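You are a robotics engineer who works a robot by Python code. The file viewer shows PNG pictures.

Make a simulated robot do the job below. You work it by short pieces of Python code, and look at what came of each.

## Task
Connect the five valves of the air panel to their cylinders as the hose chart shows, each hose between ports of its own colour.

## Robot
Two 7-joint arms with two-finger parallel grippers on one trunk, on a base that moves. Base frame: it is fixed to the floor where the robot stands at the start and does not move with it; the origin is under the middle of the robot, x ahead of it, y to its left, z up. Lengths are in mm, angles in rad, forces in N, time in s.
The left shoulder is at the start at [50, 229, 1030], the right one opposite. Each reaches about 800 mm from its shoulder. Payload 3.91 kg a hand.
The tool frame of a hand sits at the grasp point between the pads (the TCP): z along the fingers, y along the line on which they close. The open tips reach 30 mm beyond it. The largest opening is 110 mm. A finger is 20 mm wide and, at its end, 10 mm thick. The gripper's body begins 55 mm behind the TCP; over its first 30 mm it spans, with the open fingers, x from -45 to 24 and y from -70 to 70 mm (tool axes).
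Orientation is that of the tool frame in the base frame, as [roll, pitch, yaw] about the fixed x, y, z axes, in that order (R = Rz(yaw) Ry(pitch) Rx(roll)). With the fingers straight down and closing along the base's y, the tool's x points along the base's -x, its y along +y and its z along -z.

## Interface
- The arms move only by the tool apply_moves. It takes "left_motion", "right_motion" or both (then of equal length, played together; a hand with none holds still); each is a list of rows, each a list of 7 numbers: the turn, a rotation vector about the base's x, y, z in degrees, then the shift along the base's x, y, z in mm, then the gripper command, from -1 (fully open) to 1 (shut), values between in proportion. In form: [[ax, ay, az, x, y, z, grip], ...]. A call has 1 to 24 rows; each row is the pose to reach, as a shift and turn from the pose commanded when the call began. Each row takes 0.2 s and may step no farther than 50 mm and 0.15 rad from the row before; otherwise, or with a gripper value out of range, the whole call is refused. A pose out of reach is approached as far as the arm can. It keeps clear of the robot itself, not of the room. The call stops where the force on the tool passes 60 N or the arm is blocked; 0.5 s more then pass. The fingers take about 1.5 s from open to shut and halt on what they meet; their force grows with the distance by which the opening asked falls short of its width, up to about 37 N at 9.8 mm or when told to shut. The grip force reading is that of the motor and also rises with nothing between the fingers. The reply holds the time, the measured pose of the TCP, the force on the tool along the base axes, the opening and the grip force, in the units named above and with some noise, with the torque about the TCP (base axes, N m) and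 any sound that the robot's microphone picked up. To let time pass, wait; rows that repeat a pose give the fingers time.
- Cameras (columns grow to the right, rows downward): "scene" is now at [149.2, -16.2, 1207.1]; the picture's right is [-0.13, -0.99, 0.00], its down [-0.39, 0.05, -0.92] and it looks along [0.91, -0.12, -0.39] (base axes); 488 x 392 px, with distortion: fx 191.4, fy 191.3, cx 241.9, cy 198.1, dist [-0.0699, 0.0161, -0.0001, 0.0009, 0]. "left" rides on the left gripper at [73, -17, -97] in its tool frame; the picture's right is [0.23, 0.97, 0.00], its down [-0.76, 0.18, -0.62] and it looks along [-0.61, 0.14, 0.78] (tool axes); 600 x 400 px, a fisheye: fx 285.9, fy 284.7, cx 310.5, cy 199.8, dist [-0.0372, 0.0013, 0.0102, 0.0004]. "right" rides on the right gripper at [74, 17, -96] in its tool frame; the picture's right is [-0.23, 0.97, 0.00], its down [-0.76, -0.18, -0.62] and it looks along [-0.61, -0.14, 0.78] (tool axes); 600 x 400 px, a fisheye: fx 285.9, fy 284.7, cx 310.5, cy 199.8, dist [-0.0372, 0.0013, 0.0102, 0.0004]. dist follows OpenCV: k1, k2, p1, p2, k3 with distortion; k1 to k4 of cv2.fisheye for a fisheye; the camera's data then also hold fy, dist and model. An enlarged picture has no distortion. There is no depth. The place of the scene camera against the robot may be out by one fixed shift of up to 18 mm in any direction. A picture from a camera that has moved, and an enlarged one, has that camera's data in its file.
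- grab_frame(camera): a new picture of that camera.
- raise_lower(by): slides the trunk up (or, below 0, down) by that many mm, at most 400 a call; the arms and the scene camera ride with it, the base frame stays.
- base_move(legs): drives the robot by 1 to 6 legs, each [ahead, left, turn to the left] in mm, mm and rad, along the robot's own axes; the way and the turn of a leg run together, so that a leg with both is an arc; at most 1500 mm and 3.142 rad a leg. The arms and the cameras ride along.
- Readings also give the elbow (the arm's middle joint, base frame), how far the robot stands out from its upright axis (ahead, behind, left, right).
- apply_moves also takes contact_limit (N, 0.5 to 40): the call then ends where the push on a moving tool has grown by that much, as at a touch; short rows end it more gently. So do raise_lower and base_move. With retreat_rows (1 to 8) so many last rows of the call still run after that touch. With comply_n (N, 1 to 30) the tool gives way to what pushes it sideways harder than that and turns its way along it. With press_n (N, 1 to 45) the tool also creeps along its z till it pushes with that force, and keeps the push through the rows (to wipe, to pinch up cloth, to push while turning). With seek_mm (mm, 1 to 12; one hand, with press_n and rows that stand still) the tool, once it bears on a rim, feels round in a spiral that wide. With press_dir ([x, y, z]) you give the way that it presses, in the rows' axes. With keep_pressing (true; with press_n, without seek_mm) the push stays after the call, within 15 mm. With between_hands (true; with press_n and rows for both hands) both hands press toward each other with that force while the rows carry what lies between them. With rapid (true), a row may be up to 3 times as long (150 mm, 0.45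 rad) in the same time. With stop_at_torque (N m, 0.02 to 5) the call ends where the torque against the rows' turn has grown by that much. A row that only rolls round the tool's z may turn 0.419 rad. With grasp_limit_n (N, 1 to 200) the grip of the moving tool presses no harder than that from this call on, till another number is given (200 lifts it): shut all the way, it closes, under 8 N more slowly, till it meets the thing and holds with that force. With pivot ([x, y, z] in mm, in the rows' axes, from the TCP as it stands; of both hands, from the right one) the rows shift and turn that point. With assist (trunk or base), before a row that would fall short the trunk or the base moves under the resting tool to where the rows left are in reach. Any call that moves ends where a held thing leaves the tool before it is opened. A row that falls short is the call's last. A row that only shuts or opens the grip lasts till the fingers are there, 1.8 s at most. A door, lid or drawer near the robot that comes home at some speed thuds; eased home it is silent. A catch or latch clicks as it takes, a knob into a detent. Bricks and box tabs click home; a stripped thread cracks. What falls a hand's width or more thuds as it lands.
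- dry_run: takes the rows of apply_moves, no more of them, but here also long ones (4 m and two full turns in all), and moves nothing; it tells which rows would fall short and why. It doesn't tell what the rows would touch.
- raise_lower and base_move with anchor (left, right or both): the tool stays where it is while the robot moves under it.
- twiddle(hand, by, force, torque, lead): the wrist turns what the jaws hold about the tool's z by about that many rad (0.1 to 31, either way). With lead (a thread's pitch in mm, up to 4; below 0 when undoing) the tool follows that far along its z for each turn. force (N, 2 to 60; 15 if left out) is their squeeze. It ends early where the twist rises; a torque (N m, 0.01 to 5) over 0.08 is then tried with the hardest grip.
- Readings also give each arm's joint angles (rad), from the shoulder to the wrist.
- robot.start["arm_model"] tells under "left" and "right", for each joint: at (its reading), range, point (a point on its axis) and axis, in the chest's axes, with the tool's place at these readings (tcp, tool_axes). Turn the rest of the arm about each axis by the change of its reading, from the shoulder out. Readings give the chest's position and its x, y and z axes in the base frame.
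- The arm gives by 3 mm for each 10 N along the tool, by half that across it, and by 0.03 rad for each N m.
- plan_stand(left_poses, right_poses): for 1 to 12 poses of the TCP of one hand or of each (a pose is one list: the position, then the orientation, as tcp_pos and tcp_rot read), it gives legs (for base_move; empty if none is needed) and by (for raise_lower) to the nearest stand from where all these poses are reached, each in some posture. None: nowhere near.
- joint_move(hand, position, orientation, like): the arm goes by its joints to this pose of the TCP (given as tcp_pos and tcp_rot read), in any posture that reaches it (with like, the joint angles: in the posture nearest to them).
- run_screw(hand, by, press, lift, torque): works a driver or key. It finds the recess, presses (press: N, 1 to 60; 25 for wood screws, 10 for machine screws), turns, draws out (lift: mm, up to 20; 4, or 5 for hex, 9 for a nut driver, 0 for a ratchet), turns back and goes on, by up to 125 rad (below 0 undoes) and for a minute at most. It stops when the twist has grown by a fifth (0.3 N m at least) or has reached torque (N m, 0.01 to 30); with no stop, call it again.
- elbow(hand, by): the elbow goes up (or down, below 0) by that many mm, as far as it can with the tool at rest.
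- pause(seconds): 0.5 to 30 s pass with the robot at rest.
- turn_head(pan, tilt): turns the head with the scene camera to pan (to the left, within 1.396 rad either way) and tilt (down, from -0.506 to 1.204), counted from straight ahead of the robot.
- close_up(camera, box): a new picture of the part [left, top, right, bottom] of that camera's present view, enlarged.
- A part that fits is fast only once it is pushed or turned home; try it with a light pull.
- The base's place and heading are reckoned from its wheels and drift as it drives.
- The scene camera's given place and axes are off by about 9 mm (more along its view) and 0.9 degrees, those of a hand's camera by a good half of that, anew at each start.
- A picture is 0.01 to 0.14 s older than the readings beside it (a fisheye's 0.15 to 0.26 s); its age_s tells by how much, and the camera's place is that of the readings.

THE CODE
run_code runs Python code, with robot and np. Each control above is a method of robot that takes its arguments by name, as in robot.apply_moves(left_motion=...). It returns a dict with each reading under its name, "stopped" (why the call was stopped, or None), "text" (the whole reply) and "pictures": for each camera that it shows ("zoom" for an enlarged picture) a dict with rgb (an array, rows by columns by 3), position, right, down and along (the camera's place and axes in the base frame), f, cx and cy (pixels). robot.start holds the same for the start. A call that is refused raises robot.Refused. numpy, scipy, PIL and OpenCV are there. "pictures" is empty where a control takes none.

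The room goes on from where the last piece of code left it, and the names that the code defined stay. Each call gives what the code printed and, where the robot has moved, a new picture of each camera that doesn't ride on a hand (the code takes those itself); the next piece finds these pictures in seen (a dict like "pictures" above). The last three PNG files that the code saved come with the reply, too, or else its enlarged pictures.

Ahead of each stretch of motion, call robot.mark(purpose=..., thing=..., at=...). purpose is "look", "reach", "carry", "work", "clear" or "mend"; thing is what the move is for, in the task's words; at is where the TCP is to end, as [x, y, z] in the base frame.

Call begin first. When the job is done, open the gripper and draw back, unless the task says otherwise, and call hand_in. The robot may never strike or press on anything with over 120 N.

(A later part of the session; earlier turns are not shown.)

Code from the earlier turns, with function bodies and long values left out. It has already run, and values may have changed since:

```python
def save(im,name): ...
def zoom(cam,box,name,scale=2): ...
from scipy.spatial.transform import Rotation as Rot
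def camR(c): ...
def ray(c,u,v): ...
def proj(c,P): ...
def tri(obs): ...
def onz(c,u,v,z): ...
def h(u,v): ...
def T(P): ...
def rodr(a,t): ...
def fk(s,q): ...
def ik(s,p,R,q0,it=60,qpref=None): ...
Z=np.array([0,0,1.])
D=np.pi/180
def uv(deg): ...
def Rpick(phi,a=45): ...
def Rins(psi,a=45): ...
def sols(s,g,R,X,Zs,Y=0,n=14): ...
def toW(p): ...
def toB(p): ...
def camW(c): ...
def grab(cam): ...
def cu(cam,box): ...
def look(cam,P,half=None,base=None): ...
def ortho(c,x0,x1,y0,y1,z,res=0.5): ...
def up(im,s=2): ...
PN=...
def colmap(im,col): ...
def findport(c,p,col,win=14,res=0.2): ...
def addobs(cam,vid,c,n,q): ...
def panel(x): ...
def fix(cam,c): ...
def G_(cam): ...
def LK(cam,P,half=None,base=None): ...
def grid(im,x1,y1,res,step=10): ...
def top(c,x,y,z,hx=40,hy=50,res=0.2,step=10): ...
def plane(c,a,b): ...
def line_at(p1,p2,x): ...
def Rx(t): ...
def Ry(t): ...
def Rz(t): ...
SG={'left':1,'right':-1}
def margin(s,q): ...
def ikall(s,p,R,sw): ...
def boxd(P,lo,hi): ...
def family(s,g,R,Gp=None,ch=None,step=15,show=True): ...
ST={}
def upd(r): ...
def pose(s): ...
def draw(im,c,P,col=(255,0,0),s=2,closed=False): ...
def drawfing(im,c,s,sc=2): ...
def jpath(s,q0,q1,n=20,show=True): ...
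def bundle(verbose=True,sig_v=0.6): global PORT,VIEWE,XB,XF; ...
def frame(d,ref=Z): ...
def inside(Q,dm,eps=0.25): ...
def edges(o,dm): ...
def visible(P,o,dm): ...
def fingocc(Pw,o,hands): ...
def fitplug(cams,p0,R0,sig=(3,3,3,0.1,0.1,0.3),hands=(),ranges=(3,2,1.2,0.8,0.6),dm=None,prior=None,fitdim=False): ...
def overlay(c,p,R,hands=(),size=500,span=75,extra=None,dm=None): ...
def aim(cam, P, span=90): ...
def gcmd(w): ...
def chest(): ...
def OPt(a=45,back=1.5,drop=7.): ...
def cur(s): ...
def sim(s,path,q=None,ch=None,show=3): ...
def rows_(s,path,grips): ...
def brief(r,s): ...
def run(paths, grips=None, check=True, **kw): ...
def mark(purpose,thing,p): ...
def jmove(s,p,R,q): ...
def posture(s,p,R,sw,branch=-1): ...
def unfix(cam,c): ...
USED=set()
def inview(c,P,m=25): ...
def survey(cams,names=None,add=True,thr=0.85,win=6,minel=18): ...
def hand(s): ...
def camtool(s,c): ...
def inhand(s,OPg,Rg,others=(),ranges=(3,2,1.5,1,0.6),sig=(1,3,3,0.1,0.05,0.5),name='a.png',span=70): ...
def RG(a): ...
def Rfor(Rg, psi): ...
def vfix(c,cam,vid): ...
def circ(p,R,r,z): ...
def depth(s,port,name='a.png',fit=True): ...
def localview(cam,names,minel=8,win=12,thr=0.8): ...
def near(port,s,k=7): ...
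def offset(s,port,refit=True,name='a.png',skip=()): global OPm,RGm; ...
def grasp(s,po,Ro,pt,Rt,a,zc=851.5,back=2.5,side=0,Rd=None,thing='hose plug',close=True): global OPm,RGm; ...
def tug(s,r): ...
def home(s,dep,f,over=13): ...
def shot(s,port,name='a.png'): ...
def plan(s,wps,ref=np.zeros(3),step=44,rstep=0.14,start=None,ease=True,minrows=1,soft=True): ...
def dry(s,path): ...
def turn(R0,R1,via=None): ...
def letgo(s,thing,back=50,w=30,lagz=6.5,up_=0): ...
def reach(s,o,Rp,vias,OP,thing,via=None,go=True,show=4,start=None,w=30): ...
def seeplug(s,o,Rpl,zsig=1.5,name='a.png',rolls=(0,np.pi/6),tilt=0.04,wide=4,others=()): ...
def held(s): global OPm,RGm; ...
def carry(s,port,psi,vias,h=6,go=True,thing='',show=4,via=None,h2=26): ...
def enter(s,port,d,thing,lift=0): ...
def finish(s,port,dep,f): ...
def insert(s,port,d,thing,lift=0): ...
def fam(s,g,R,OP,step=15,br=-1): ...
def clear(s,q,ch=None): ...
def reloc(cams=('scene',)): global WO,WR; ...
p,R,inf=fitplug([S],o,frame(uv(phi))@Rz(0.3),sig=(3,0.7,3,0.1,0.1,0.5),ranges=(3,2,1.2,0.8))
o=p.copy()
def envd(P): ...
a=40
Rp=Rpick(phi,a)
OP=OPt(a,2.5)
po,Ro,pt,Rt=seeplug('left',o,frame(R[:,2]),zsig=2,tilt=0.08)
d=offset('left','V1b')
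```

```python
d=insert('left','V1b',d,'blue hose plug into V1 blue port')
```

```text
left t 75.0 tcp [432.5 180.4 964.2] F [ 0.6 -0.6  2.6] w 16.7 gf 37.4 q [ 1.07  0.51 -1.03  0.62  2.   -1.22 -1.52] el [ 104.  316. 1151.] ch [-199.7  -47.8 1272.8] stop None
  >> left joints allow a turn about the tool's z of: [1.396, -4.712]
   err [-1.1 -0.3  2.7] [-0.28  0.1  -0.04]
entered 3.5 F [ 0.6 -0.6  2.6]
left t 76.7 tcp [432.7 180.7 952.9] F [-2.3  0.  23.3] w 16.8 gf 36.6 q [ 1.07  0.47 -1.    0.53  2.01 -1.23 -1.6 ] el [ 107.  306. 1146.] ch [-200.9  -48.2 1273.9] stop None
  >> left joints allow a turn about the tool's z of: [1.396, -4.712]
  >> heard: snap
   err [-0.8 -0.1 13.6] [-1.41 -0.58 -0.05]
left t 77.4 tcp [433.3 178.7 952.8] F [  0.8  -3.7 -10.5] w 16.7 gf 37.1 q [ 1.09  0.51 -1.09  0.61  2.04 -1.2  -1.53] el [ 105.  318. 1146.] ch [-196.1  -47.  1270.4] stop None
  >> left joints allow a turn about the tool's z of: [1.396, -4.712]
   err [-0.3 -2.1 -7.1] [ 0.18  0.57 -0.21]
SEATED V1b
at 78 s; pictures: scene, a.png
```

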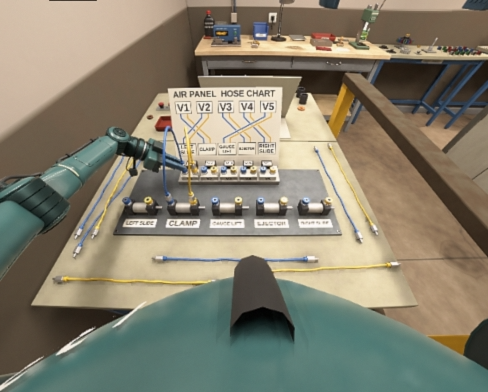

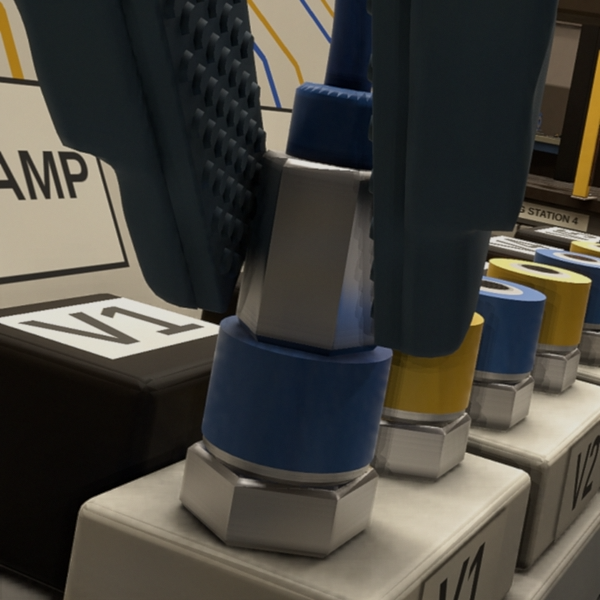

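```python
S=aim('scene',(130,205,856),100)
p,R,inf=fitplug([S],np.array([130,207,856.]),frame(uv(90)),sig=(3,0.7,3,0.1,0.1,0.1),ranges=(4,3,2,1.2,0.8));print(p,R[:,2],inf['cost']);save(overlay(S,p,R),'a.png')
o=p.copy();phi=np.arctan2(R[1,2],R[0,2])/D
for a in(36,30,25):
    Rp=Rpick(phi,a);OP=OPt(a,2.5);print(a);fam('left',o-Rp[:,2]*28+Z*14,Rp,OP,step=10)
print('LSb');fam('left',PORT['LSb']+Z*19,Rins(-20,30),OPt(30))
```

```text
[129.85 204.75 855.84] [0.01 1.   0.03] 0.09378036029957425
36
   90 [ 1.19  0.57 -1.86  1.99  1.04 -1.91 -0.03] panel 82 [ 105.  332. 1165.]
   100 [ 1.35  0.51 -2.04  1.99  1.15 -1.77  0.04] panel 82 [ 124.  319. 1201.]
   110 [ 1.49  0.44 -2.2   1.99  1.25 -1.64  0.09] panel 82 [ 140.  299. 1235.]
   120 [ 1.61  0.34 -2.34  1.99  1.34 -1.49  0.13] panel 82 [ 151.  273. 1268.]
   130 [ 1.71  0.24 -2.47  1.99  1.43 -1.35  0.16] self 75 [ 157.  243. 1297.]
30
   80 [ 1.02  0.67 -1.62  2.05  0.92 -1.95 -0.16] panel 85 [  70.  360. 1135.]
   90 [ 1.2   0.65 -1.83  2.05  1.03 -1.82 -0.07] panel 85 [  93.  354. 1172.]
   100 [ 1.37  0.6  -2.02  2.05  1.13 -1.69  0.  ] panel 85 [ 113.  342. 1209.]
   110 [ 1.52  0.52 -2.2   2.05  1.22 -1.55  0.06] panel 85 [ 129.  323. 1244.]
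   120 [ 1.64  0.43 -2.35  2.05  1.31 -1.41  0.1 ] panel 85 [ 142.  298. 1278.]
   130 [ 1.75  0.32 -2.48  2.05  1.38 -1.26  0.14] self 84 [ 150.  268. 1308.]
25
   70 [ 0.8   0.72 -1.35  2.09  0.8  -1.99 -0.31] panel 88 [  32.  373. 1103.]
   80 [ 1.    0.74 -1.57  2.09  0.92 -1.88 -0.2 ] panel 88 [  57.  377. 1139.]
   90 [ 1.2   0.72 -1.8   2.09  1.03 -1.75 -0.11] panel 88 [  80.  373. 1176.]
   100 [ 1.38  0.68 -2.01  2.09  1.12 -1.62 -0.04] panel 88 [ 101.  362. 1214.]
   110 [ 1.54  0.6  -2.19  2.09  1.2  -1.48  0.02] panel 88 [ 118.  344. 1250.]
   120 [ 1.67  0.5  -2.36  2.09  1.28 -1.33  0.07] panel 88 [ 132.  319. 1284.]
   130 [ 1.78  0.39 -2.49  2.09  1.35 -1.18  0.11] panel 88 [ 142.  289. 1315.]
LSb
   0 [ 0.09  0.07  0.66  1.86  0.85 -1.34 -0.93] self 30 [-104.  215.  964.]
   15 [-0.03  0.24  0.52  1.86  0.96 -1.17 -0.79] self 55 [-138.  265.  971.]
   30 [-0.13  0.43  0.39  1.86  1.06 -0.99 -0.66] table 79 [-163.  317.  991.]
   45 [-0.2   0.62  0.26  1.86  1.13 -0.8  -0.54] table 79 [-177.  367. 1023.]
   60 [-0.26  0.82  0.14  1.86  1.18 -0.61 -0.4 ] table 79 [-180.  412. 1064.]
   75 [-0.28  1.03 -0.    1.86  1.19 -0.41 -0.24] wall 49 [-171.  448. 1112.]
   90 [-0.23  1.24 -0.21  1.86  1.05 -0.22  0.06] wall 23 [-151.  474. 1163.]
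   105 [ 0.18  1.42 -0.77  1.86 -0.11 -0.09  1.38] wall 10 [-121.  487. 1214.]
   120 [ 1.69  1.42 -2.42  1.86 -1.08 -0.24  2.52] wall 10 [ -84.  486. 1262.]
at 78 s; pictures: a.png
```

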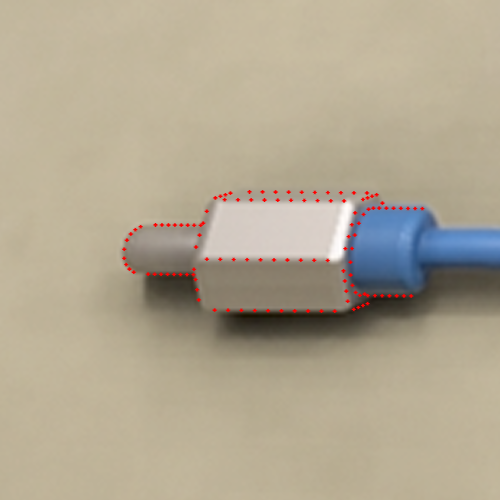

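```python
def simq(s,q,start,wps,ref,show=0):
    path=plan(s,wps,ref,start=start,rstep=0.147);q=sim(s,path,q=q,show=show);return q,path[-1]
def chain(s,q,st,steps,show=0):
    for wps,ref in steps:
        q,st=simq(s,q,st,wps,ref,show);print('   end',q,clear(s,q)[1].round())
    return q,st
pc,Rc=cur('left');pr=pc-Z*7
for a,psi in((34,0),(34,20),(34,-15)):
    Rp=Rpick(phi,a);OP=OPt(a,2.5);Ri=Rins(psi,a);T1=turn(Rc,Rp);T2=turn(Rp,Ri);hv=PORT['LSb']+Z*19;print(a,psi)
    chain('left',ST['left_joint angles'],(pr,Rc),[([(pr-Rc[:,2]*60+Rc@OP,Rc)],OP),
      ([(np.array([350,280,1010.]),T1(0.25)),(np.array([215,260,990.]),T1(0.65)),(o-Rp[:,2]*28+Z*14,Rp),(o,Rp)],OP),
      ([(o+Z*28,T2(0.03)),(np.array([215,270,965.]),T2(0.5)),(hv+Z*26,T2(0.99)),(hv,Ri),(hv-Z*19-Ri[:,2]*50,Ri)],OP)])
```

```text
34 0
rows 5 clear {'table': 95, 'rail': 718, 'wall': 140, 'chart': 96, 'panel': 52, 'self': 101} err 0.0
   end [ 1.1   0.65 -1.08  0.75  2.06 -1.26 -1.49] [  88.  356. 1163.]
rows 15 clear {'table': 55, 'rail': 514, 'wall': 42, 'chart': 135, 'panel': 73, 'self': 105} err 0.1
   end [ 1.06  0.63 -1.8   1.94  0.9  -1.85 -0.12] [  80.  349. 1139.]
rows 19 clear {'table': 82, 'rail': 533, 'wall': 6, 'chart': 334, 'panel': 80, 'self': 112} err 0.1
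   end [ 0.71  1.52 -1.4   2.17 -0.16 -0.65  1.69] [-120.  491. 1245.]
34 20
rows 5 clear {'table': 95, 'rail': 718, 'wall': 140, 'chart': 96, 'panel': 52, 'self': 101} err 0.0
   end [ 1.1   0.65 -1.08  0.75  2.06 -1.26 -1.49] [  88.  356. 1163.]
rows 15 clear {'table': 55, 'rail': 514, 'wall': 42, 'chart': 135, 'panel': 73, 'self': 105} err 0.1
   end [ 1.06  0.63 -1.8   1.94  0.9  -1.85 -0.12] [  80.  349. 1139.]
rows 21 clear {'table': 81, 'rail': 532, 'wall': 20, 'chart': 316, 'panel': 77, 'self': 111} err 0.0
   end [ 0.75  1.3  -1.4   2.23 -0.05 -1.21  1.76] [ -74.  476. 1199.]
34 -15
rows 5 clear {'table': 95, 'rail': 718, 'wall': 140, 'chart': 96, 'panel': 52, 'self': 101} err 0.0
   end [ 1.1   0.65 -1.08  0.75  2.06 -1.26 -1.49] [  88.  356. 1163.]
rows 15 clear {'table': 55, 'rail': 514, 'wall': 42, 'chart': 135, 'panel': 73, 'self': 105} err 0.1
   end [ 1.06  0.63 -1.8   1.94  0.9  -1.85 -0.12] [  80.  349. 1139.]
rows 18 clear {'table': 83, 'rail': 533, 'wall': 4, 'chart': 319, 'panel': 80, 'self': 112} err 0.1
   end [ 0.62  1.59 -1.3   2.03 -0.32 -0.24  1.72] [-135.  492. 1263.]
at 78 s; pictures: none, as the robot has not moved
```

```python
a=34;Rp=Rpick(phi,a);OP=OPt(a,2.5)
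r=letgo('left','blue hose plug in V1 blue port',back=60,lagz=7)
r=reach('left',o,Rp,[((350,285,1010),0.25),((210,270,990),0.65)],OP,'blue hose plug for LEFT SLIDE',show=0)
po,Ro,pt,Rt=seeplug('left',o,frame(uv(phi)),zsig=2)
```

```text
left t 79.0 tcp [420.7 226.5 990.4] F [ 0.8 -0.4  0.8] w 29.8 gf 0.0 q [ 1.09  0.65 -1.05  0.73  2.05 -1.28 -1.5 ] el [  89.  354. 1160.] ch [-198.1  -48.9 1270.9] stop None
  >> left joints allow a turn about the tool's z of: [1.396, -4.712]
   err [-1.   1.3 -1.1] [-0.17  0.13 -0.1 ]
rows 14 clear {'table': 92, 'rail': 512, 'wall': 40, 'chart': 134, 'panel': 81, 'self': 106} err 0.1
DRY every row is in reach
left t 82.0 tcp [131.6 161.9 918.1] F [-0.1  0.6 -0.6] w 29.8 gf 0.0 q [ 1.24  0.59 -1.9   2.    1.07 -1.83 -0.04] el [ 102.  336. 1183.] ch [-199.5  -47.3 1273.8] stop None
  >> left joints allow a turn about the tool's z of: [3.142, -3.142]
   err [2.1 0.3 1.6] [0.15 0.22 0.17]
  cost 0.0309 [108] [127.14 204.75 857.11] phi 89.0 dz 0.021 roll -2
at 82 s; pictures: scene, a.png
```

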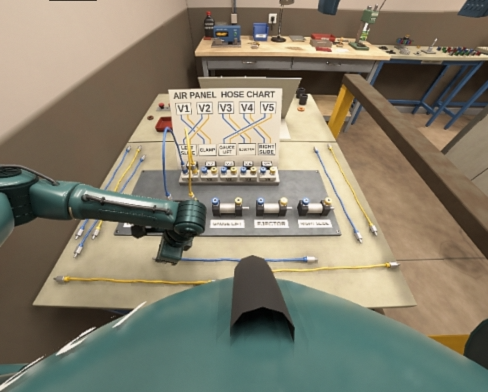

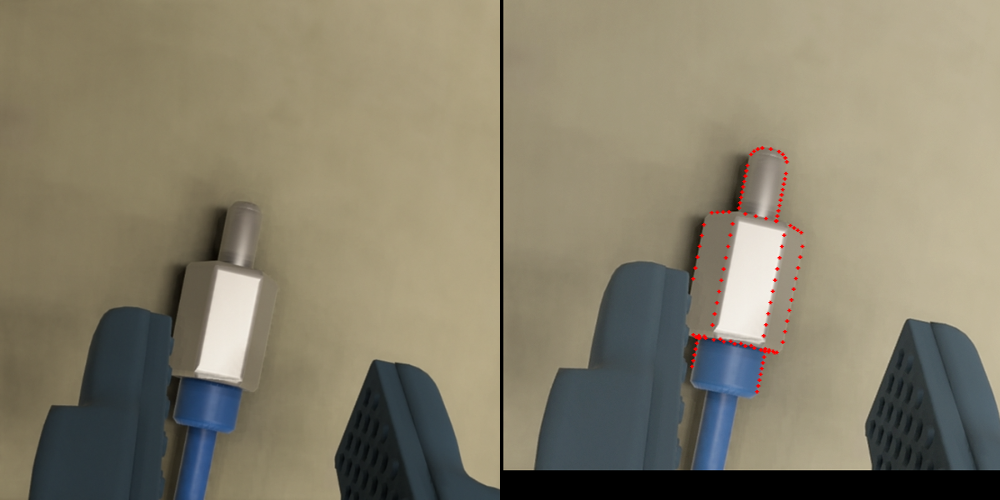

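```python
r=grasp('left',po,Ro,pt,Rt,a,zc=849.5,thing='blue hose plug for LEFT SLIDE');held('left');RGm=RG(a)
carry('left','LSb',18,[((215,265,962),0.5)],go=False,show=2)
```

```text
shift [ -3.38  13.47 -38.64] turn [-0.02 -0.21 -0.43]
left t 83.3 tcp [125.  175.5 880.7] F [-0.8  0.4  5.6] w 29.9 gf 0.2 q [ 1.2   0.6  -1.98  1.95  0.98 -1.75 -0.04] el [  98.  340. 1172.] ch [-200.   -47.8 1272.7] stop None
  >> left joints allow a turn about the tool's z of: [3.142, -3.316]
   err [-1.2  0.5  2.8] [-0.01 -0.06  0.04]
left t 83.8 tcp [125.  175.4 880.7] F [-0.8 -0.9  0.1] w 16.9 gf 37.1 q [ 1.2   0.6  -1.97  1.95  0.99 -1.75 -0.04] el [  98.  340. 1172.] ch [-200.1  -47.8 1272.1] stop None
  >> left joints allow a turn about the tool's z of: [3.142, -3.316]
   err [-1.1  0.4  1. ] [0.11 0.04 0.05]
  held [ 9.26  0.33 37.63] [0.83 0.02 0.56] cost 0.085 axis over corner 4.4
1 [129. 179. 928.] [ 1.27  0.71 -1.89  2.11  1.01 -1.77  0.1 ] [  84.  370. 1193.] 0.0
3 [148. 197. 962.] [ 1.32  0.88 -1.8   2.21  0.97 -1.7   0.23] [  54.  408. 1214.] 0.0
5 [176. 222. 985.] [ 1.34  1.04 -1.73  2.24  0.91 -1.57  0.32] [  19.  438. 1228.] 0.0
7 [202. 246. 996.] [ 1.32  1.16 -1.68  2.24  0.83 -1.42  0.46] [ -14.  458. 1235.] 0.0
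9 [ 224.  268. 1000.] [ 1.27  1.25 -1.65  2.22  0.7  -1.27  0.67] [ -40.  469. 1236.] 0.0
11 [ 248.  290. 1001.] [ 1.21  1.31 -1.63  2.18  0.55 -1.13  0.93] [ -56.  475. 1236.] 0.0
13 [ 267.  309. 1001.] [ 1.14  1.32 -1.61  2.14  0.34 -1.04  1.26] [ -63.  477. 1232.] 0.0
15 [273. 317. 999.] [ 1.05  1.31 -1.59  2.12  0.11 -1.07  1.65] [ -63.  475. 1222.] 0.0
17 [273. 317. 973.] [ 0.99  1.27 -1.61  2.07  0.   -1.07  1.76] [ -57.  471. 1210.] 0.1
18 [273. 317. 972.] [ 0.99  1.26 -1.61  2.07 -0.   -1.07  1.76] [ -57.  471. 1210.] 0.0
rows 19 clear {'table': 83, 'rail': 530, 'wall': 20, 'chart': 310, 'panel': 74, 'self': 110} err 0.1
at 84 s; pictures: scene, a.png
```

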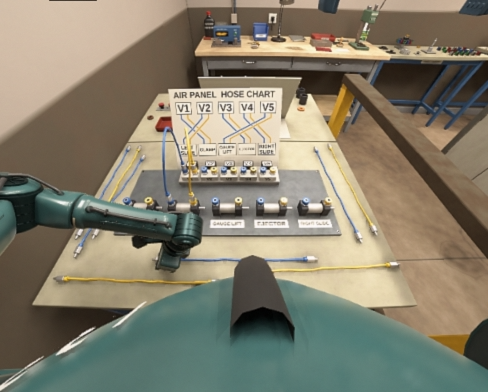

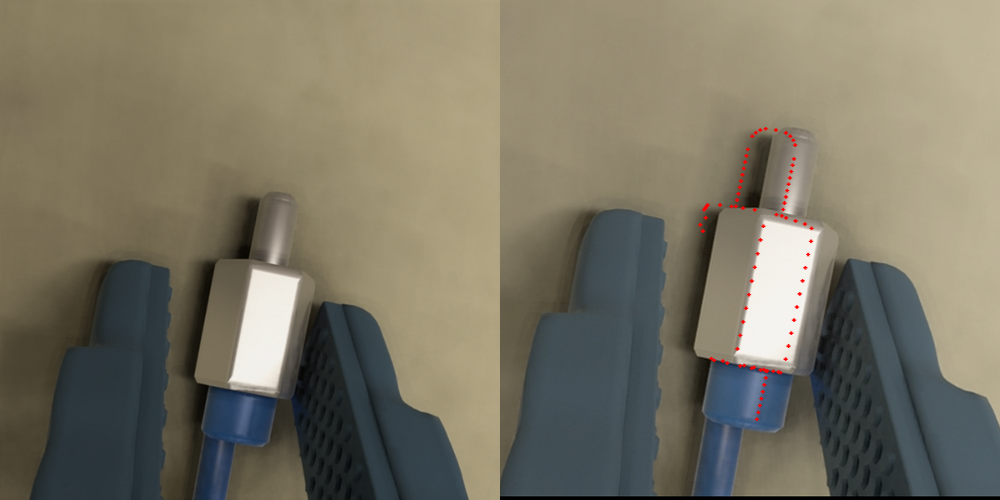

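```python
OPm=OPt(a,3,7.5);RGm=RG(a)
r=carry('left','LSb',20,[((215,260,962),0.5)],thing='blue hose plug to LEFT SLIDE blue port',show=0,h=7)
save(up(aim('scene',(200,150,900),600)['rgb']),'b.png')
held('left');RGm=RG(a)@Rz(0) if False else RGm
d=offset('left','LSb')
```

```text
rows 20 clear {'table': 82, 'rail': 530, 'wall': 22, 'chart': 306, 'panel': 71, 'self': 110} err 0.1
left t 87.9 tcp [275.2 317.8 972.7] F [-1.1 -0.9 -0.4] w 16.7 gf 36.9 q [ 0.95  1.26 -1.57  2.07  0.   -1.1   1.77] el [ -54.  470. 1208.] ch [-200.2  -47.8 1271.6] stop None
  >> left joints allow a turn about the tool's z of: [5.061, -1.396]
   err [-0.4  0.6  0. ] [-0.18 -0.22 -0.2 ]
  held [11.14 -0.23 35.08] [0.84 0.   0.55] cost 0.027 axis over corner 7.6
left 2 mean off [-3.92 -0.91  0.  ]
  view ['LSb', 'LSy'] [2.02 0.08 0.45] [ 0.26 -0.02 -0.05] res 1.1
  in hand [11.1  -0.21 35.38] [ 0.84 -0.    0.54] cost 0.025
  tip - port [0.69 0.63 8.42] dir [-0.02 -0.01 -1.  ]
at 88 s; pictures: scene, b.png, ports.png, a.png
```

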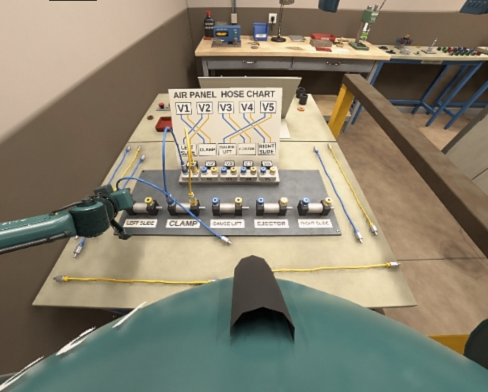

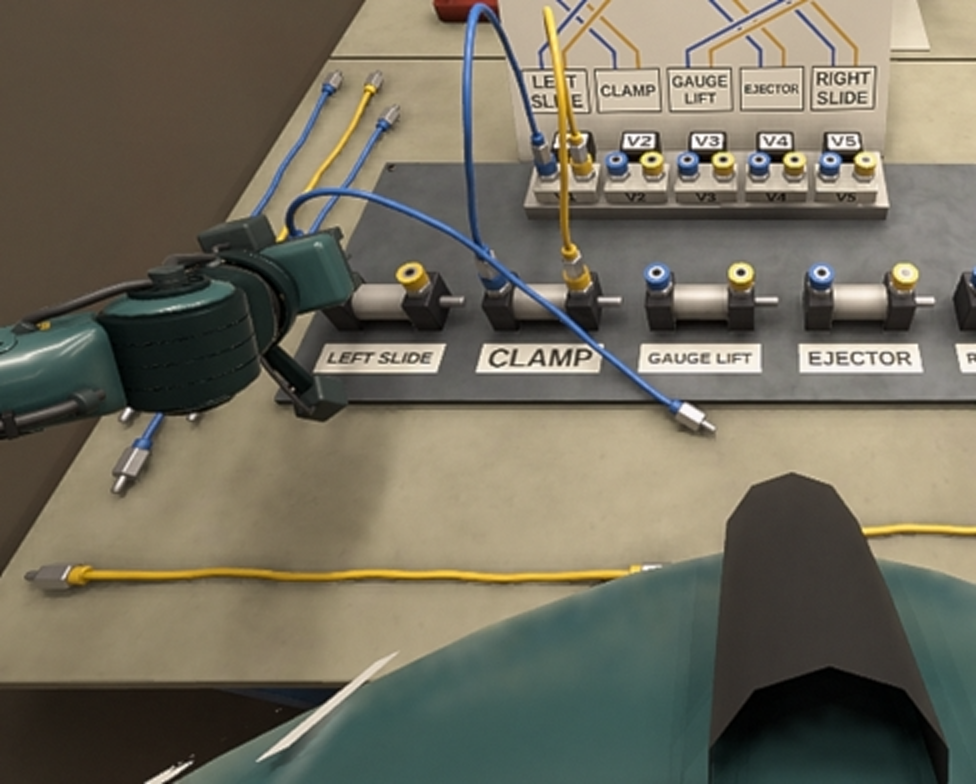

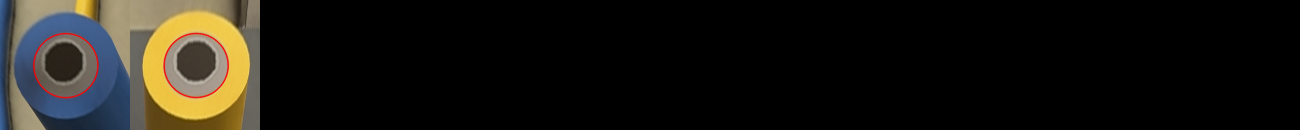

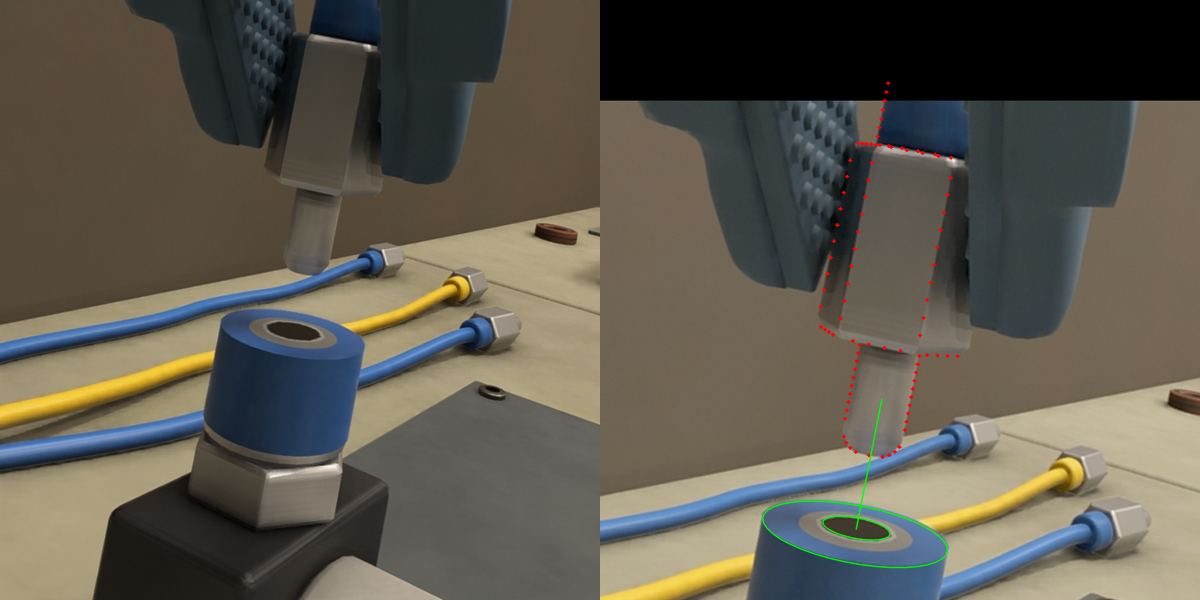

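```python
d=insert('left','LSb',d,'blue hose plug into LEFT SLIDE blue port')
S=aim('scene',(190,-15,856),100);save(top(S,195,-5,856,hx=50,hy=60),'b.png')
```

```text
left t 89.2 tcp [274.5 316.9 962.5] F [-1.7  2.8  6. ] w 16.7 gf 36.4 q [ 0.96  1.24 -1.62  2.04 -0.04 -1.1   1.81] el [ -48.  465. 1205.] ch [-198.9  -47.8 1273.9] stop None
  >> left joints allow a turn about the tool's z of: [5.236, -2.967]
   err [-0.4  0.3  3.7] [ 0.21 -0.63 -0.15]
entered 4.0 F [-1.7  2.8  6. ]
left t 90.8 tcp [275.1 316.7 953.2] F [-5.2  1.2 25.5] w 16.8 gf 37.8 q [ 0.93  1.22 -1.62  2.01 -0.1  -1.1   1.86] el [ -45.  466. 1195.] ch [-201.4  -48.7 1273.3] stop None
  >> left joints allow a turn about the tool's z of: [5.236, -1.222]
  >> heard: snap
   err [ 0.2  0.1 14.4] [ 0.63 -2.13  0.17]
left t 91.5 tcp [275.5 318.4 953.3] F [  3.3  -0.5 -10.3] w 16.8 gf 36.8 q [ 0.94  1.23 -1.61  2.03 -0.03 -1.08  1.81] el [ -51.  468. 1200.] ch [-198.   -47.6 1272.1] stop None
  >> left joints allow a turn about the tool's z of: [5.236, -2.967]
   err [ 0.7  1.8 -6.9] [-0.26  0.29 -0.28]
SEATED LSb
at 92 s; pictures: scene, a.png, b.png
```

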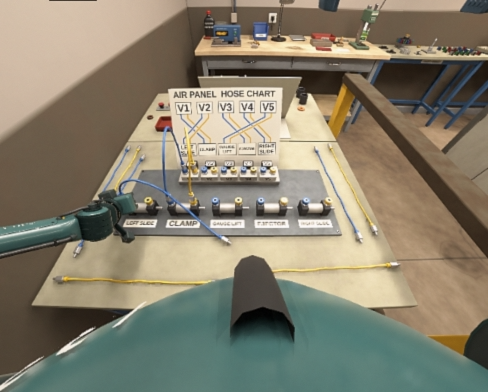

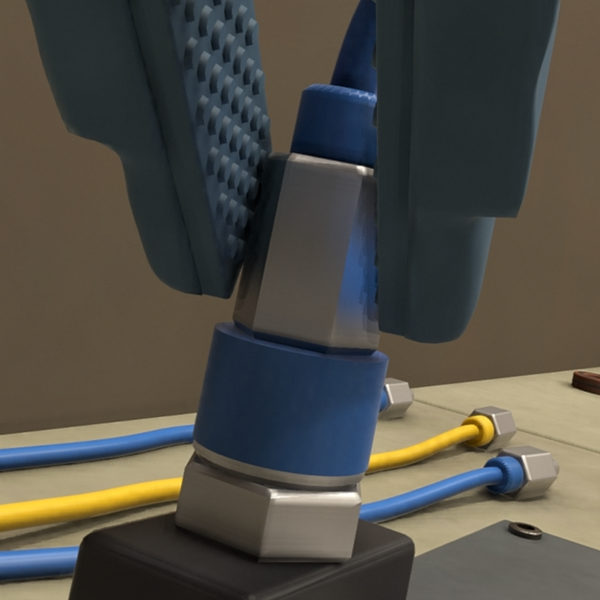

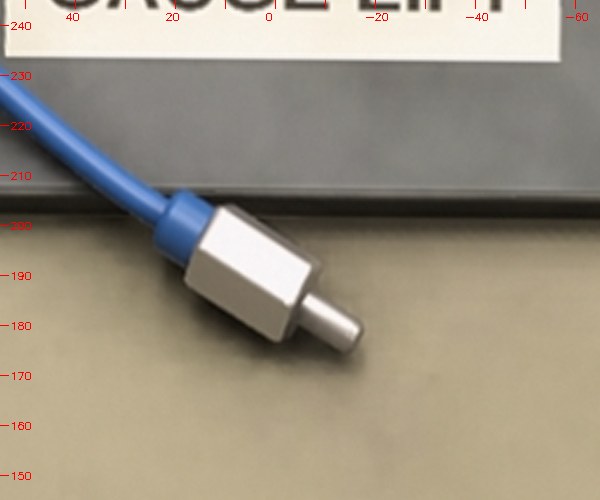

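```python
p,R,inf=fitplug([S],np.array([184,-4,856.5]),frame(uv(-122)),sig=(3,1,3,0.1,0.1,0.4),ranges=(3,2,1.2,0.8));print(p,R[:,2],inf['cost']);save(overlay(S,p,R),'a.png')
o=p.copy();phi=np.arctan2(R[1,2],R[0,2])/D;print(phi)
def boxpts(x,y,z,st=8):
    g=[np.linspace(a,b,max(2,int((b-a)/st)+1)) for a,b in(x,y,z)];P=np.stack(np.meshgrid(*g,indexing='ij'),-1).reshape(-1,3)
    return P[((P==P.min(0))|(P==P.max(0))).any(1)]
def handpts(s,w):
    th=np.linspace(0,2*np.pi,16,endpoint=False);H=dict(
     fing=np.vstack([boxpts((-10,10),(w/2,w/2+10),(8,30),5),boxpts((-11,11),(w/2,w/2+17),(-55,8)),boxpts((-10,10),(-w/2-10,-w/2),(8,30),5),boxpts((-11,11),(-w/2-17,-w/2),(-55,8))]),
     body=np.vstack([boxpts((-24,24),(-70,70),(-112,-55)),boxpts((-45,-20),(-25,25),(-108,-55))]+[np.c_[r*np.cos(th),r*np.sin(th),np.full(16,z)] for r,z in((38,-120),(38,-140),(45,-160),(56,-190))]),
     cam=np.vstack([boxpts((64,104),(-20*SG[s]-19,-20*SG[s]+19),(-125,-87)),np.linspace([35,0,-125],[80,-20*SG[s],-110],6)]))
    return H
ARCH={}
def arch(a,b):
    A,B=PORT[a]+Z*32,PORT[b]+Z*32;t=np.linspace(0,1,50)[:,None]
    for k in np.arange(100,330,3.):
        P=(1-t)**3*A+3*(1-t)**2*t*(A+Z*k)+3*(1-t)*t*t*(B+Z*k)+t**3*B
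        if np.linalg.norm(np.diff(P,axis=0),axis=1).sum()>405:return P
ARCH['V1y']=arch('V1y','CLy');ARCH['V1b']=arch('V1b','CLb')
from scipy.spatial import cKDTree
def fine(s,path,w=17,skip=(),verbose=True):
    H=handpts(s,w);out={};ports=np.array([PORT[n] for n in PN if n not in skip]);topz=np.array([957 if n in USED else 925 for n in PN if n not in skip]);nm=[n for n in PN if n not in skip]
    AP=np.vstack(list(ARCH.values()));an=np.repeat(list(ARCH),[len(v) for v in ARCH.values()]);tr=cKDTree(AP)
    for i,(p,R) in enumerate(path):
        for k,Q in H.items():
            Q=p+Q@R.T;dr=np.linalg.norm(Q[:,None,:2]-ports[None,:,:2],axis=2)-11;dz=Q[:,2:3]-topz[None]
            dd=np.where((dr<0)&(dz<0),np.maximum(dr,dz),np.hypot(np.maximum(dr,0),np.maximum(dz,0)));j=np.unravel_index(dd.argmin(),dd.shape)[1]
            b=min(boxd(Q,[274,-345,850],[316,342,898]).min(),boxd(Q,[410,-185,850],[505,182,900]).min(),boxd(Q,[462,-185,850],[505,182,917]).min())
            da,ja=tr.query(Q)
            for key,v in((k+'-port',(round(dd.min()),nm[j],i)),(k+'-block',(round(b),'',i)),(k+'-hose',(round(da.min()-3),str(an[ja[da.argmin()]]),i))):
                if key not in out or v[0]<out[key][0]:out[key]=v
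    if verbose:print('   fine',{k:v for k,v in out.items() if v[0]<25})
    return out
for a in(36,32,28):
    Rp=Rpick(phi,a);OP=OPt(a,2.5);print(a);fine('left',[(o-Rp@OP,Rp),(o-Rp@OP+uv(phi-90)*16,Rp)],28)
    for psi in(30,45,60):
        Ri=Rins(psi,a);print('  psi',psi,end='');fine('left',[(PORT['V2b']-Ri@OP,Ri)],24,skip=('V2b',))
a=32;fam('left',o,Rpick(phi,a),OPt(a));print();fam('left',PORT['V2b']+Z*19,Rins(50,a),OPt(a))
```

```text
[183.99  -4.53 855.9 ] [-0.46 -0.85 -0.24] 0.12748464420401964
-118.28058034610814
36
   fine {'body-port': (-2, 'GLb', 0), 'body-block': (11, '', 0), 'body-hose': (3, 'V1y', 0)}
  psi 30   fine {'fing-port': (4, 'V1y', 0), 'fing-block': (19, '', 0), 'fing-hose': (17, 'V1y', 0), 'body-hose': (14, 'V1y', 0), 'cam-port': (10, 'GLy', 0), 'cam-block': (22, '', 0)}
  psi 45   fine {'fing-port': (8, 'V2y', 0), 'fing-block': (15, '', 0), 'fing-hose': (20, 'V1y', 0), 'cam-port': (15, 'GLy', 0)}
  psi 60   fine {'fing-port': (11, 'V2y', 0), 'fing-block': (12, '', 0)}
32
   fine {'body-port': (0, 'GLb', 0), 'body-block': (16, '', 0), 'body-hose': (5, 'V1y', 0)}
  psi 30   fine {'fing-port': (4, 'V1y', 0), 'fing-block': (18, '', 0), 'fing-hose': (16, 'V1y', 0), 'body-port': (19, 'CLy', 0), 'body-hose': (14, 'V1y', 0), 'cam-port': (1, 'GLy', 0), 'cam-block': (12, '', 0)}
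  psi 45   fine {'fing-port': (8, 'V1y', 0), 'fing-block': (14, '', 0), 'fing-hose': (20, 'V1y', 0), 'cam-port': (7, 'GLy', 0), 'cam-block': (20, '', 0)}
  psi 60   fine {'fing-port': (11, 'V2y', 0), 'fing-block': (12, '', 0), 'fing-hose': (24, 'V1y', 0), 'cam-block': (16, '', 0)}
28
   fine {'body-port': (3, 'GLb', 0), 'body-block': (19, '', 0), 'body-hose': (9, 'V1y', 0)}
  psi 30   fine {'fing-port': (4, 'V1y', 0), 'fing-block': (17, '', 0), 'fing-hose': (16, 'V1y', 0), 'body-port': (14, 'CLy', 0), 'body-hose': (14, 'V1y', 0), 'cam-port': (-5, 'GLy', 0), 'cam-block': (1, '', 0)}
  psi 45   fine {'fing-port': (8, 'V2y', 0), 'fing-block': (14, '', 0), 'fing-hose': (19, 'V1y', 0), 'cam-port': (6, 'GLy', 0), 'cam-block': (12, '', 0)}
  psi 60   fine {'fing-port': (11, 'V2y', 0), 'fing-block': (11, '', 0), 'fing-hose': (24, 'V1y', 0), 'cam-port': (22, 'V4b', 0), 'cam-block': (12, '', 0)}
   0 [ 0.27 -0.05 -0.18  1.56  0.58 -1.96  1.46] panel -5 [-45. 162. 980.]
   15 [ 0.32  0.12 -0.37  1.56  0.81 -1.84  1.61] panel -5 [-32. 212. 985.]
   30 [ 0.41  0.28 -0.58  1.56  1.02 -1.69  1.73] panel -5 [ -13.  258. 1003.]
   45 [ 0.53  0.42 -0.81  1.56  1.2  -1.53  1.81] panel -5 [  10.  296. 1030.]
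   60 [ 0.7   0.53 -1.08  1.56  1.38 -1.35  1.86] panel -5 [  37.  323. 1066.]
   75 [ 0.9   0.59 -1.37  1.56  1.56 -1.16  1.88] panel -5 [  64.  338. 1108.]
   90 [ 1.12  0.6  -1.68  1.56  1.75 -0.97  1.86] panel -5 [  91.  340. 1153.]
   105 [ 1.33  0.55 -1.99  1.56  1.98 -0.79  1.79] panel -5 [ 115.  329. 1198.]
   120 [ 1.5   0.46 -2.26  1.56  2.28 -0.64  1.64] panel -5 [ 135.  304. 1240.]
   135 [ 1.64  0.33 -2.5   1.56  2.69 -0.52  1.37] panel -5 [ 150.  269. 1276.]

   0 [ 0.69 -0.31 -0.36  0.94 -0.98 -1.44  1.35] self -20 [  52.   80. 1057.]
   15 [ 0.74 -0.21 -0.58  0.94 -0.76 -1.53  1.43] self -4 [  68.  107. 1061.]
   30 [ 0.82 -0.12 -0.8   0.94 -0.53 -1.6   1.53] self 9 [  84.  131. 1072.]
   45 [ 0.91 -0.04 -1.03  0.94 -0.29 -1.65  1.64] self 22 [ 102.  150. 1090.]
   60 [ 1.01  0.   -1.26  0.94 -0.04 -1.67  1.76] panel 29 [ 118.  163. 1113.]
   75 [ 1.13  0.03 -1.5   0.94  0.2  -1.66  1.88] panel 29 [ 133.  169. 1140.]
   90 [ 1.24  0.02 -1.73  0.94  0.44 -1.62  1.99] panel 28 [ 145.  168. 1169.]
   105 [ 1.36 -0.01 -1.97  0.94  0.67 -1.56  2.09] panel 28 [ 153.  159. 1198.]
   120 [ 1.46 -0.07 -2.2   0.94  0.9  -1.47  2.18] panel 28 [ 157.  144. 1225.]
   135 [ 1.54 -0.15 -2.42  0.94  1.13 -1.37  2.24] panel 28 [ 156.  123. 1249.]
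at 92 s; pictures: a.png
```

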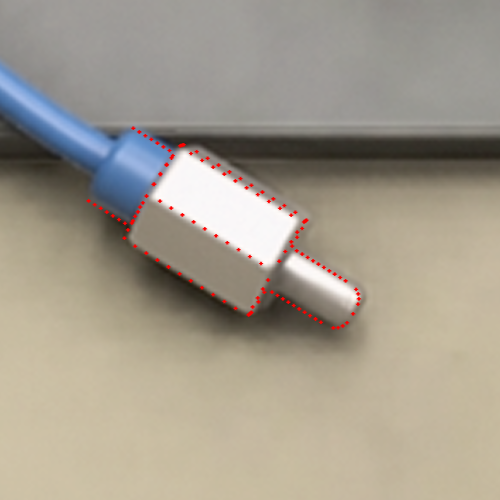

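```python
def vcam(cam,P,span=90):
    names=sorted([n for n in PN if n not in USED],key=lambda n:np.linalg.norm(PORT[n]-P))[:9]
    e=localview(cam,names,minel=20,win=8);c=aim(cam,P,span);c['position']=c['position']+e[:3];c['right'],c['down'],c['along']=(Rot.from_rotvec(e[3:]).as_matrix()@camR(c)).T;return c
def multifit(cams,o,R0,sig=(3,3,3,0.15,0.1,0.3),hands=(),name='a.png',zp=None):
    res=[];pr=None if zp is None else (lambda p,R:np.array([(p[2]-zp[0])/zp[1],R[2,2]/zp[2]]))
    p1,R1,_=fitplug(cams,o,R0,sig=sig,hands=hands,ranges=(4,3,2),prior=pr)
    for roll in(0,np.pi/6):
        for dx in(-1.3,0,1.3):
            for Rb in(R0,frame(R1[:,2])):
                p,R,inf=fitplug(cams,p1+R0[:,0]*dx,Rb@Rz(roll),sig=sig,hands=hands,ranges=(1.5,1.1,0.8,0.6),prior=pr);res.append((inf['cost']/sum(inf['n'])**0.5,p,R,inf))
    _,p,R,inf=min(res,key=lambda t:t[0]);print('  cost',round(inf['cost'],4),inf['n'],p,'phi',round(np.arctan2(R[1,2],R[0,2])/D,1),'dz',round(R[2,2],3))
    save(np.hstack([overlay(c,p,R,hands,size=500) for c in cams]),name);return p,R
cs=[vcam('scene',o),vcam('right',o)]
p,R=multifit(cs,o,frame(uv(-121)+[0,0,-0.1]))
save(np.hstack([top(c,200,0,856,hx=40,hy=50) for c in cs]),'b.png')
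```

```text
scene 9 mean off [-0.08  0.16  0.  ]
  view ['GLy', 'GLb', 'EJb', 'EJy', 'V3y', 'V3b', 'V4b', 'V2y', 'V4y'] [-0.29  0.01  0.07] [-0.02 -0.02  0.  ] res 0.6
right 8 mean off [0.51 0.41 0.  ]
  view ['GLy', 'GLb', 'EJb', 'EJy', 'V3y', 'V3b', 'V4b', 'V4y'] [-0.52 -0.4   0.09] [ 0.03  0.01 -0.06] res 1.1
  cost 0.0879 [125, 119] [184.08  -4.73 855.24] phi -119.7 dz -0.249
at 92 s; pictures: ports.png, a.png, b.png
```

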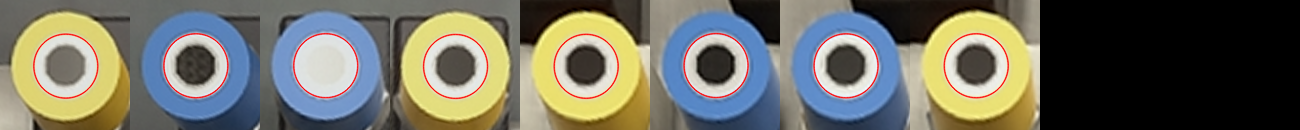

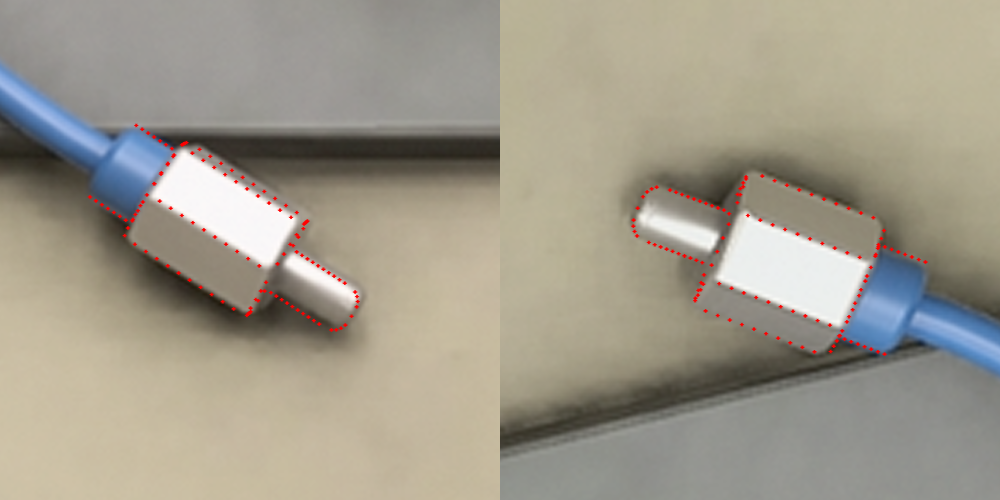

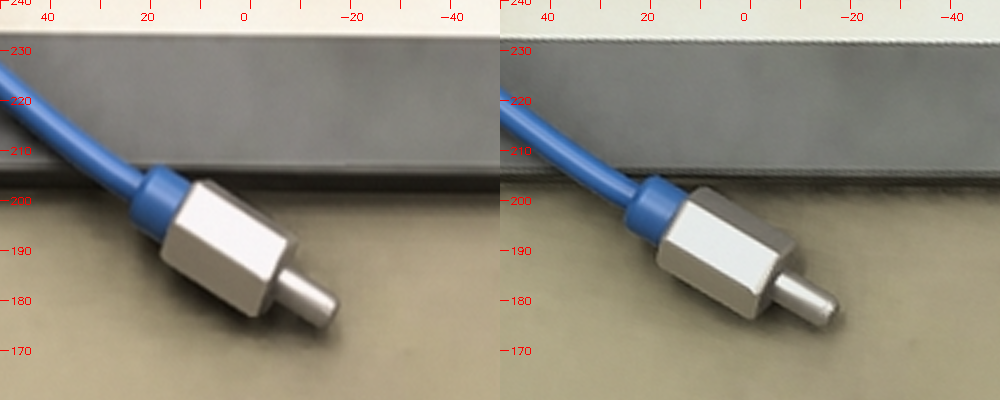

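```python
o=p.copy();phi=np.arctan2(R[1,2],R[0,2])/D;Rpl=R.copy();aw=22;a=36
Rp=Rpick(phi,aw);OP=OPt(a,2.5)
print('corner',o+Rp@(np.array([-10,0,30])-OP));fine('left',[(o-Rp@OP+Z*7,Rp),(o-Rp@OP+uv(phi-90)*25,Rp)],26)
pc,Rc=cur('left');st=(pc-Z*7-Rc[:,2]*40,Rc);q0=ik('left',st[0]-chest(),Rc,ST['left_joint angles'])[0];print(clear('left',q0))
T_=turn(Rc,Rp);wps=[(np.array([205,210,985.]),T_(0.3)),(np.array([165,70,950.]),T_(0.8)),(o-Rp[:,2]*28+Z*14,Rp)]
path=plan('left',wps,OP,start=st,rstep=0.147);sim('left',path,q=q0,show=2);fine('left',path,28);
```

```text
corner [193.88  12.49 852.97]
   fine {'body-port': (17, 'GLb', 0)}
({'table': np.float64(95.15886056135446), 'rail': np.float64(708.3573142463839), 'wall': np.float64(23.726111785338276), 'chart': np.float64(335.993776939936), 'panel': np.float64(92.19646363822315), 'self': np.float64(159.95499048558548)}, array([ -62.48,  473.27, 1208.92]))
1 [ 215.  257. 1004.] [ 1.02  1.23 -1.54  2.34  0.29 -1.4   1.78] [ -43.  467. 1209.] 0.0
3 [ 192.  201. 1020.] [ 1.09  1.08 -1.43  2.38  0.66 -1.6   1.89] [  -2.  446. 1199.] 0.0
5 [ 178.  156. 1015.] [ 1.09  0.95 -1.35  2.31  0.93 -1.64  2.02] [  27.  423. 1186.] 0.0
7 [170. 113. 999.] [ 1.05  0.85 -1.3   2.19  1.12 -1.59  2.11] [  45.  402. 1168.] 0.0
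9 [175.  66. 972.] [ 0.98  0.73 -1.26  2.    1.27 -1.5   2.15] [  58.  374. 1142.] 0.0
11 [197.  28. 930.] [ 0.92  0.6  -1.26  1.74  1.35 -1.39  2.07] [  68.  340. 1115.] 0.0
13 [200.  23. 924.] [ 0.91  0.58 -1.25  1.71  1.36 -1.38  2.06] [  69.  335. 1112.] 0.0
rows 14 clear {'table': 113, 'rail': 475, 'wall': 25, 'chart': 271, 'panel': 44, 'self': 99} err 0.1
   fine {}
at 92 s; pictures: none, as the robot has not moved
```

```python
r=letgo('left','blue hose plug in LEFT SLIDE blue port',back=40,lagz=7,w=28)
r=reach('left',o,Rp,[((205,210,985),0.3),((165,70,950),0.8)],OP,'blue hose free plug for V2',show=0,w=27)
po,Ro,pt,Rt=seeplug('left',o,frame(Rpl[:,2]),zsig=1.5,tilt=0.08)
save(up(aim('left',o+[30,30,0],250)['rgb']),'b.png')
```

```text
left t 93.0 tcp [240.5 304.5 976.5] F [ 0.   0.3 -0.7] w 28.0 gf 0.1 q [ 0.92  1.3  -1.59  2.19 -0.05 -1.19  1.81] el [ -66.  471. 1209.] ch [-198.8  -47.7 1272. ] stop None
  >> left joints allow a turn about the tool's z of: [5.061, -1.222]
   err [-3.3 -0.7  0.9] [ 0.11 -0.06 -0.34]
rows 14 clear {'table': 113, 'rail': 475, 'wall': 25, 'chart': 271, 'panel': 44, 'self': 98} err 0.1
DRY every row is in reach
left t 96.0 tcp [199.9  22.9 924. ] F [ 0.6 -0.   0.2] w 28.0 gf 0.1 q [ 0.91  0.59 -1.26  1.71  1.36 -1.37  2.07] el [  70.  336. 1116.] ch [-198.   -48.8 1275.1] stop None
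  >> left joints allow a turn about the tool's z of: [5.061, -0.873]
   err [-0.1 -0.4 -0.5] [0.19 0.11 0.25]
  cost 0.0341 [116] [184.55  -8.45 855.26] phi -120.2 dz -0.123 roll -3
at 96 s; pictures: scene, a.png, b.png
```

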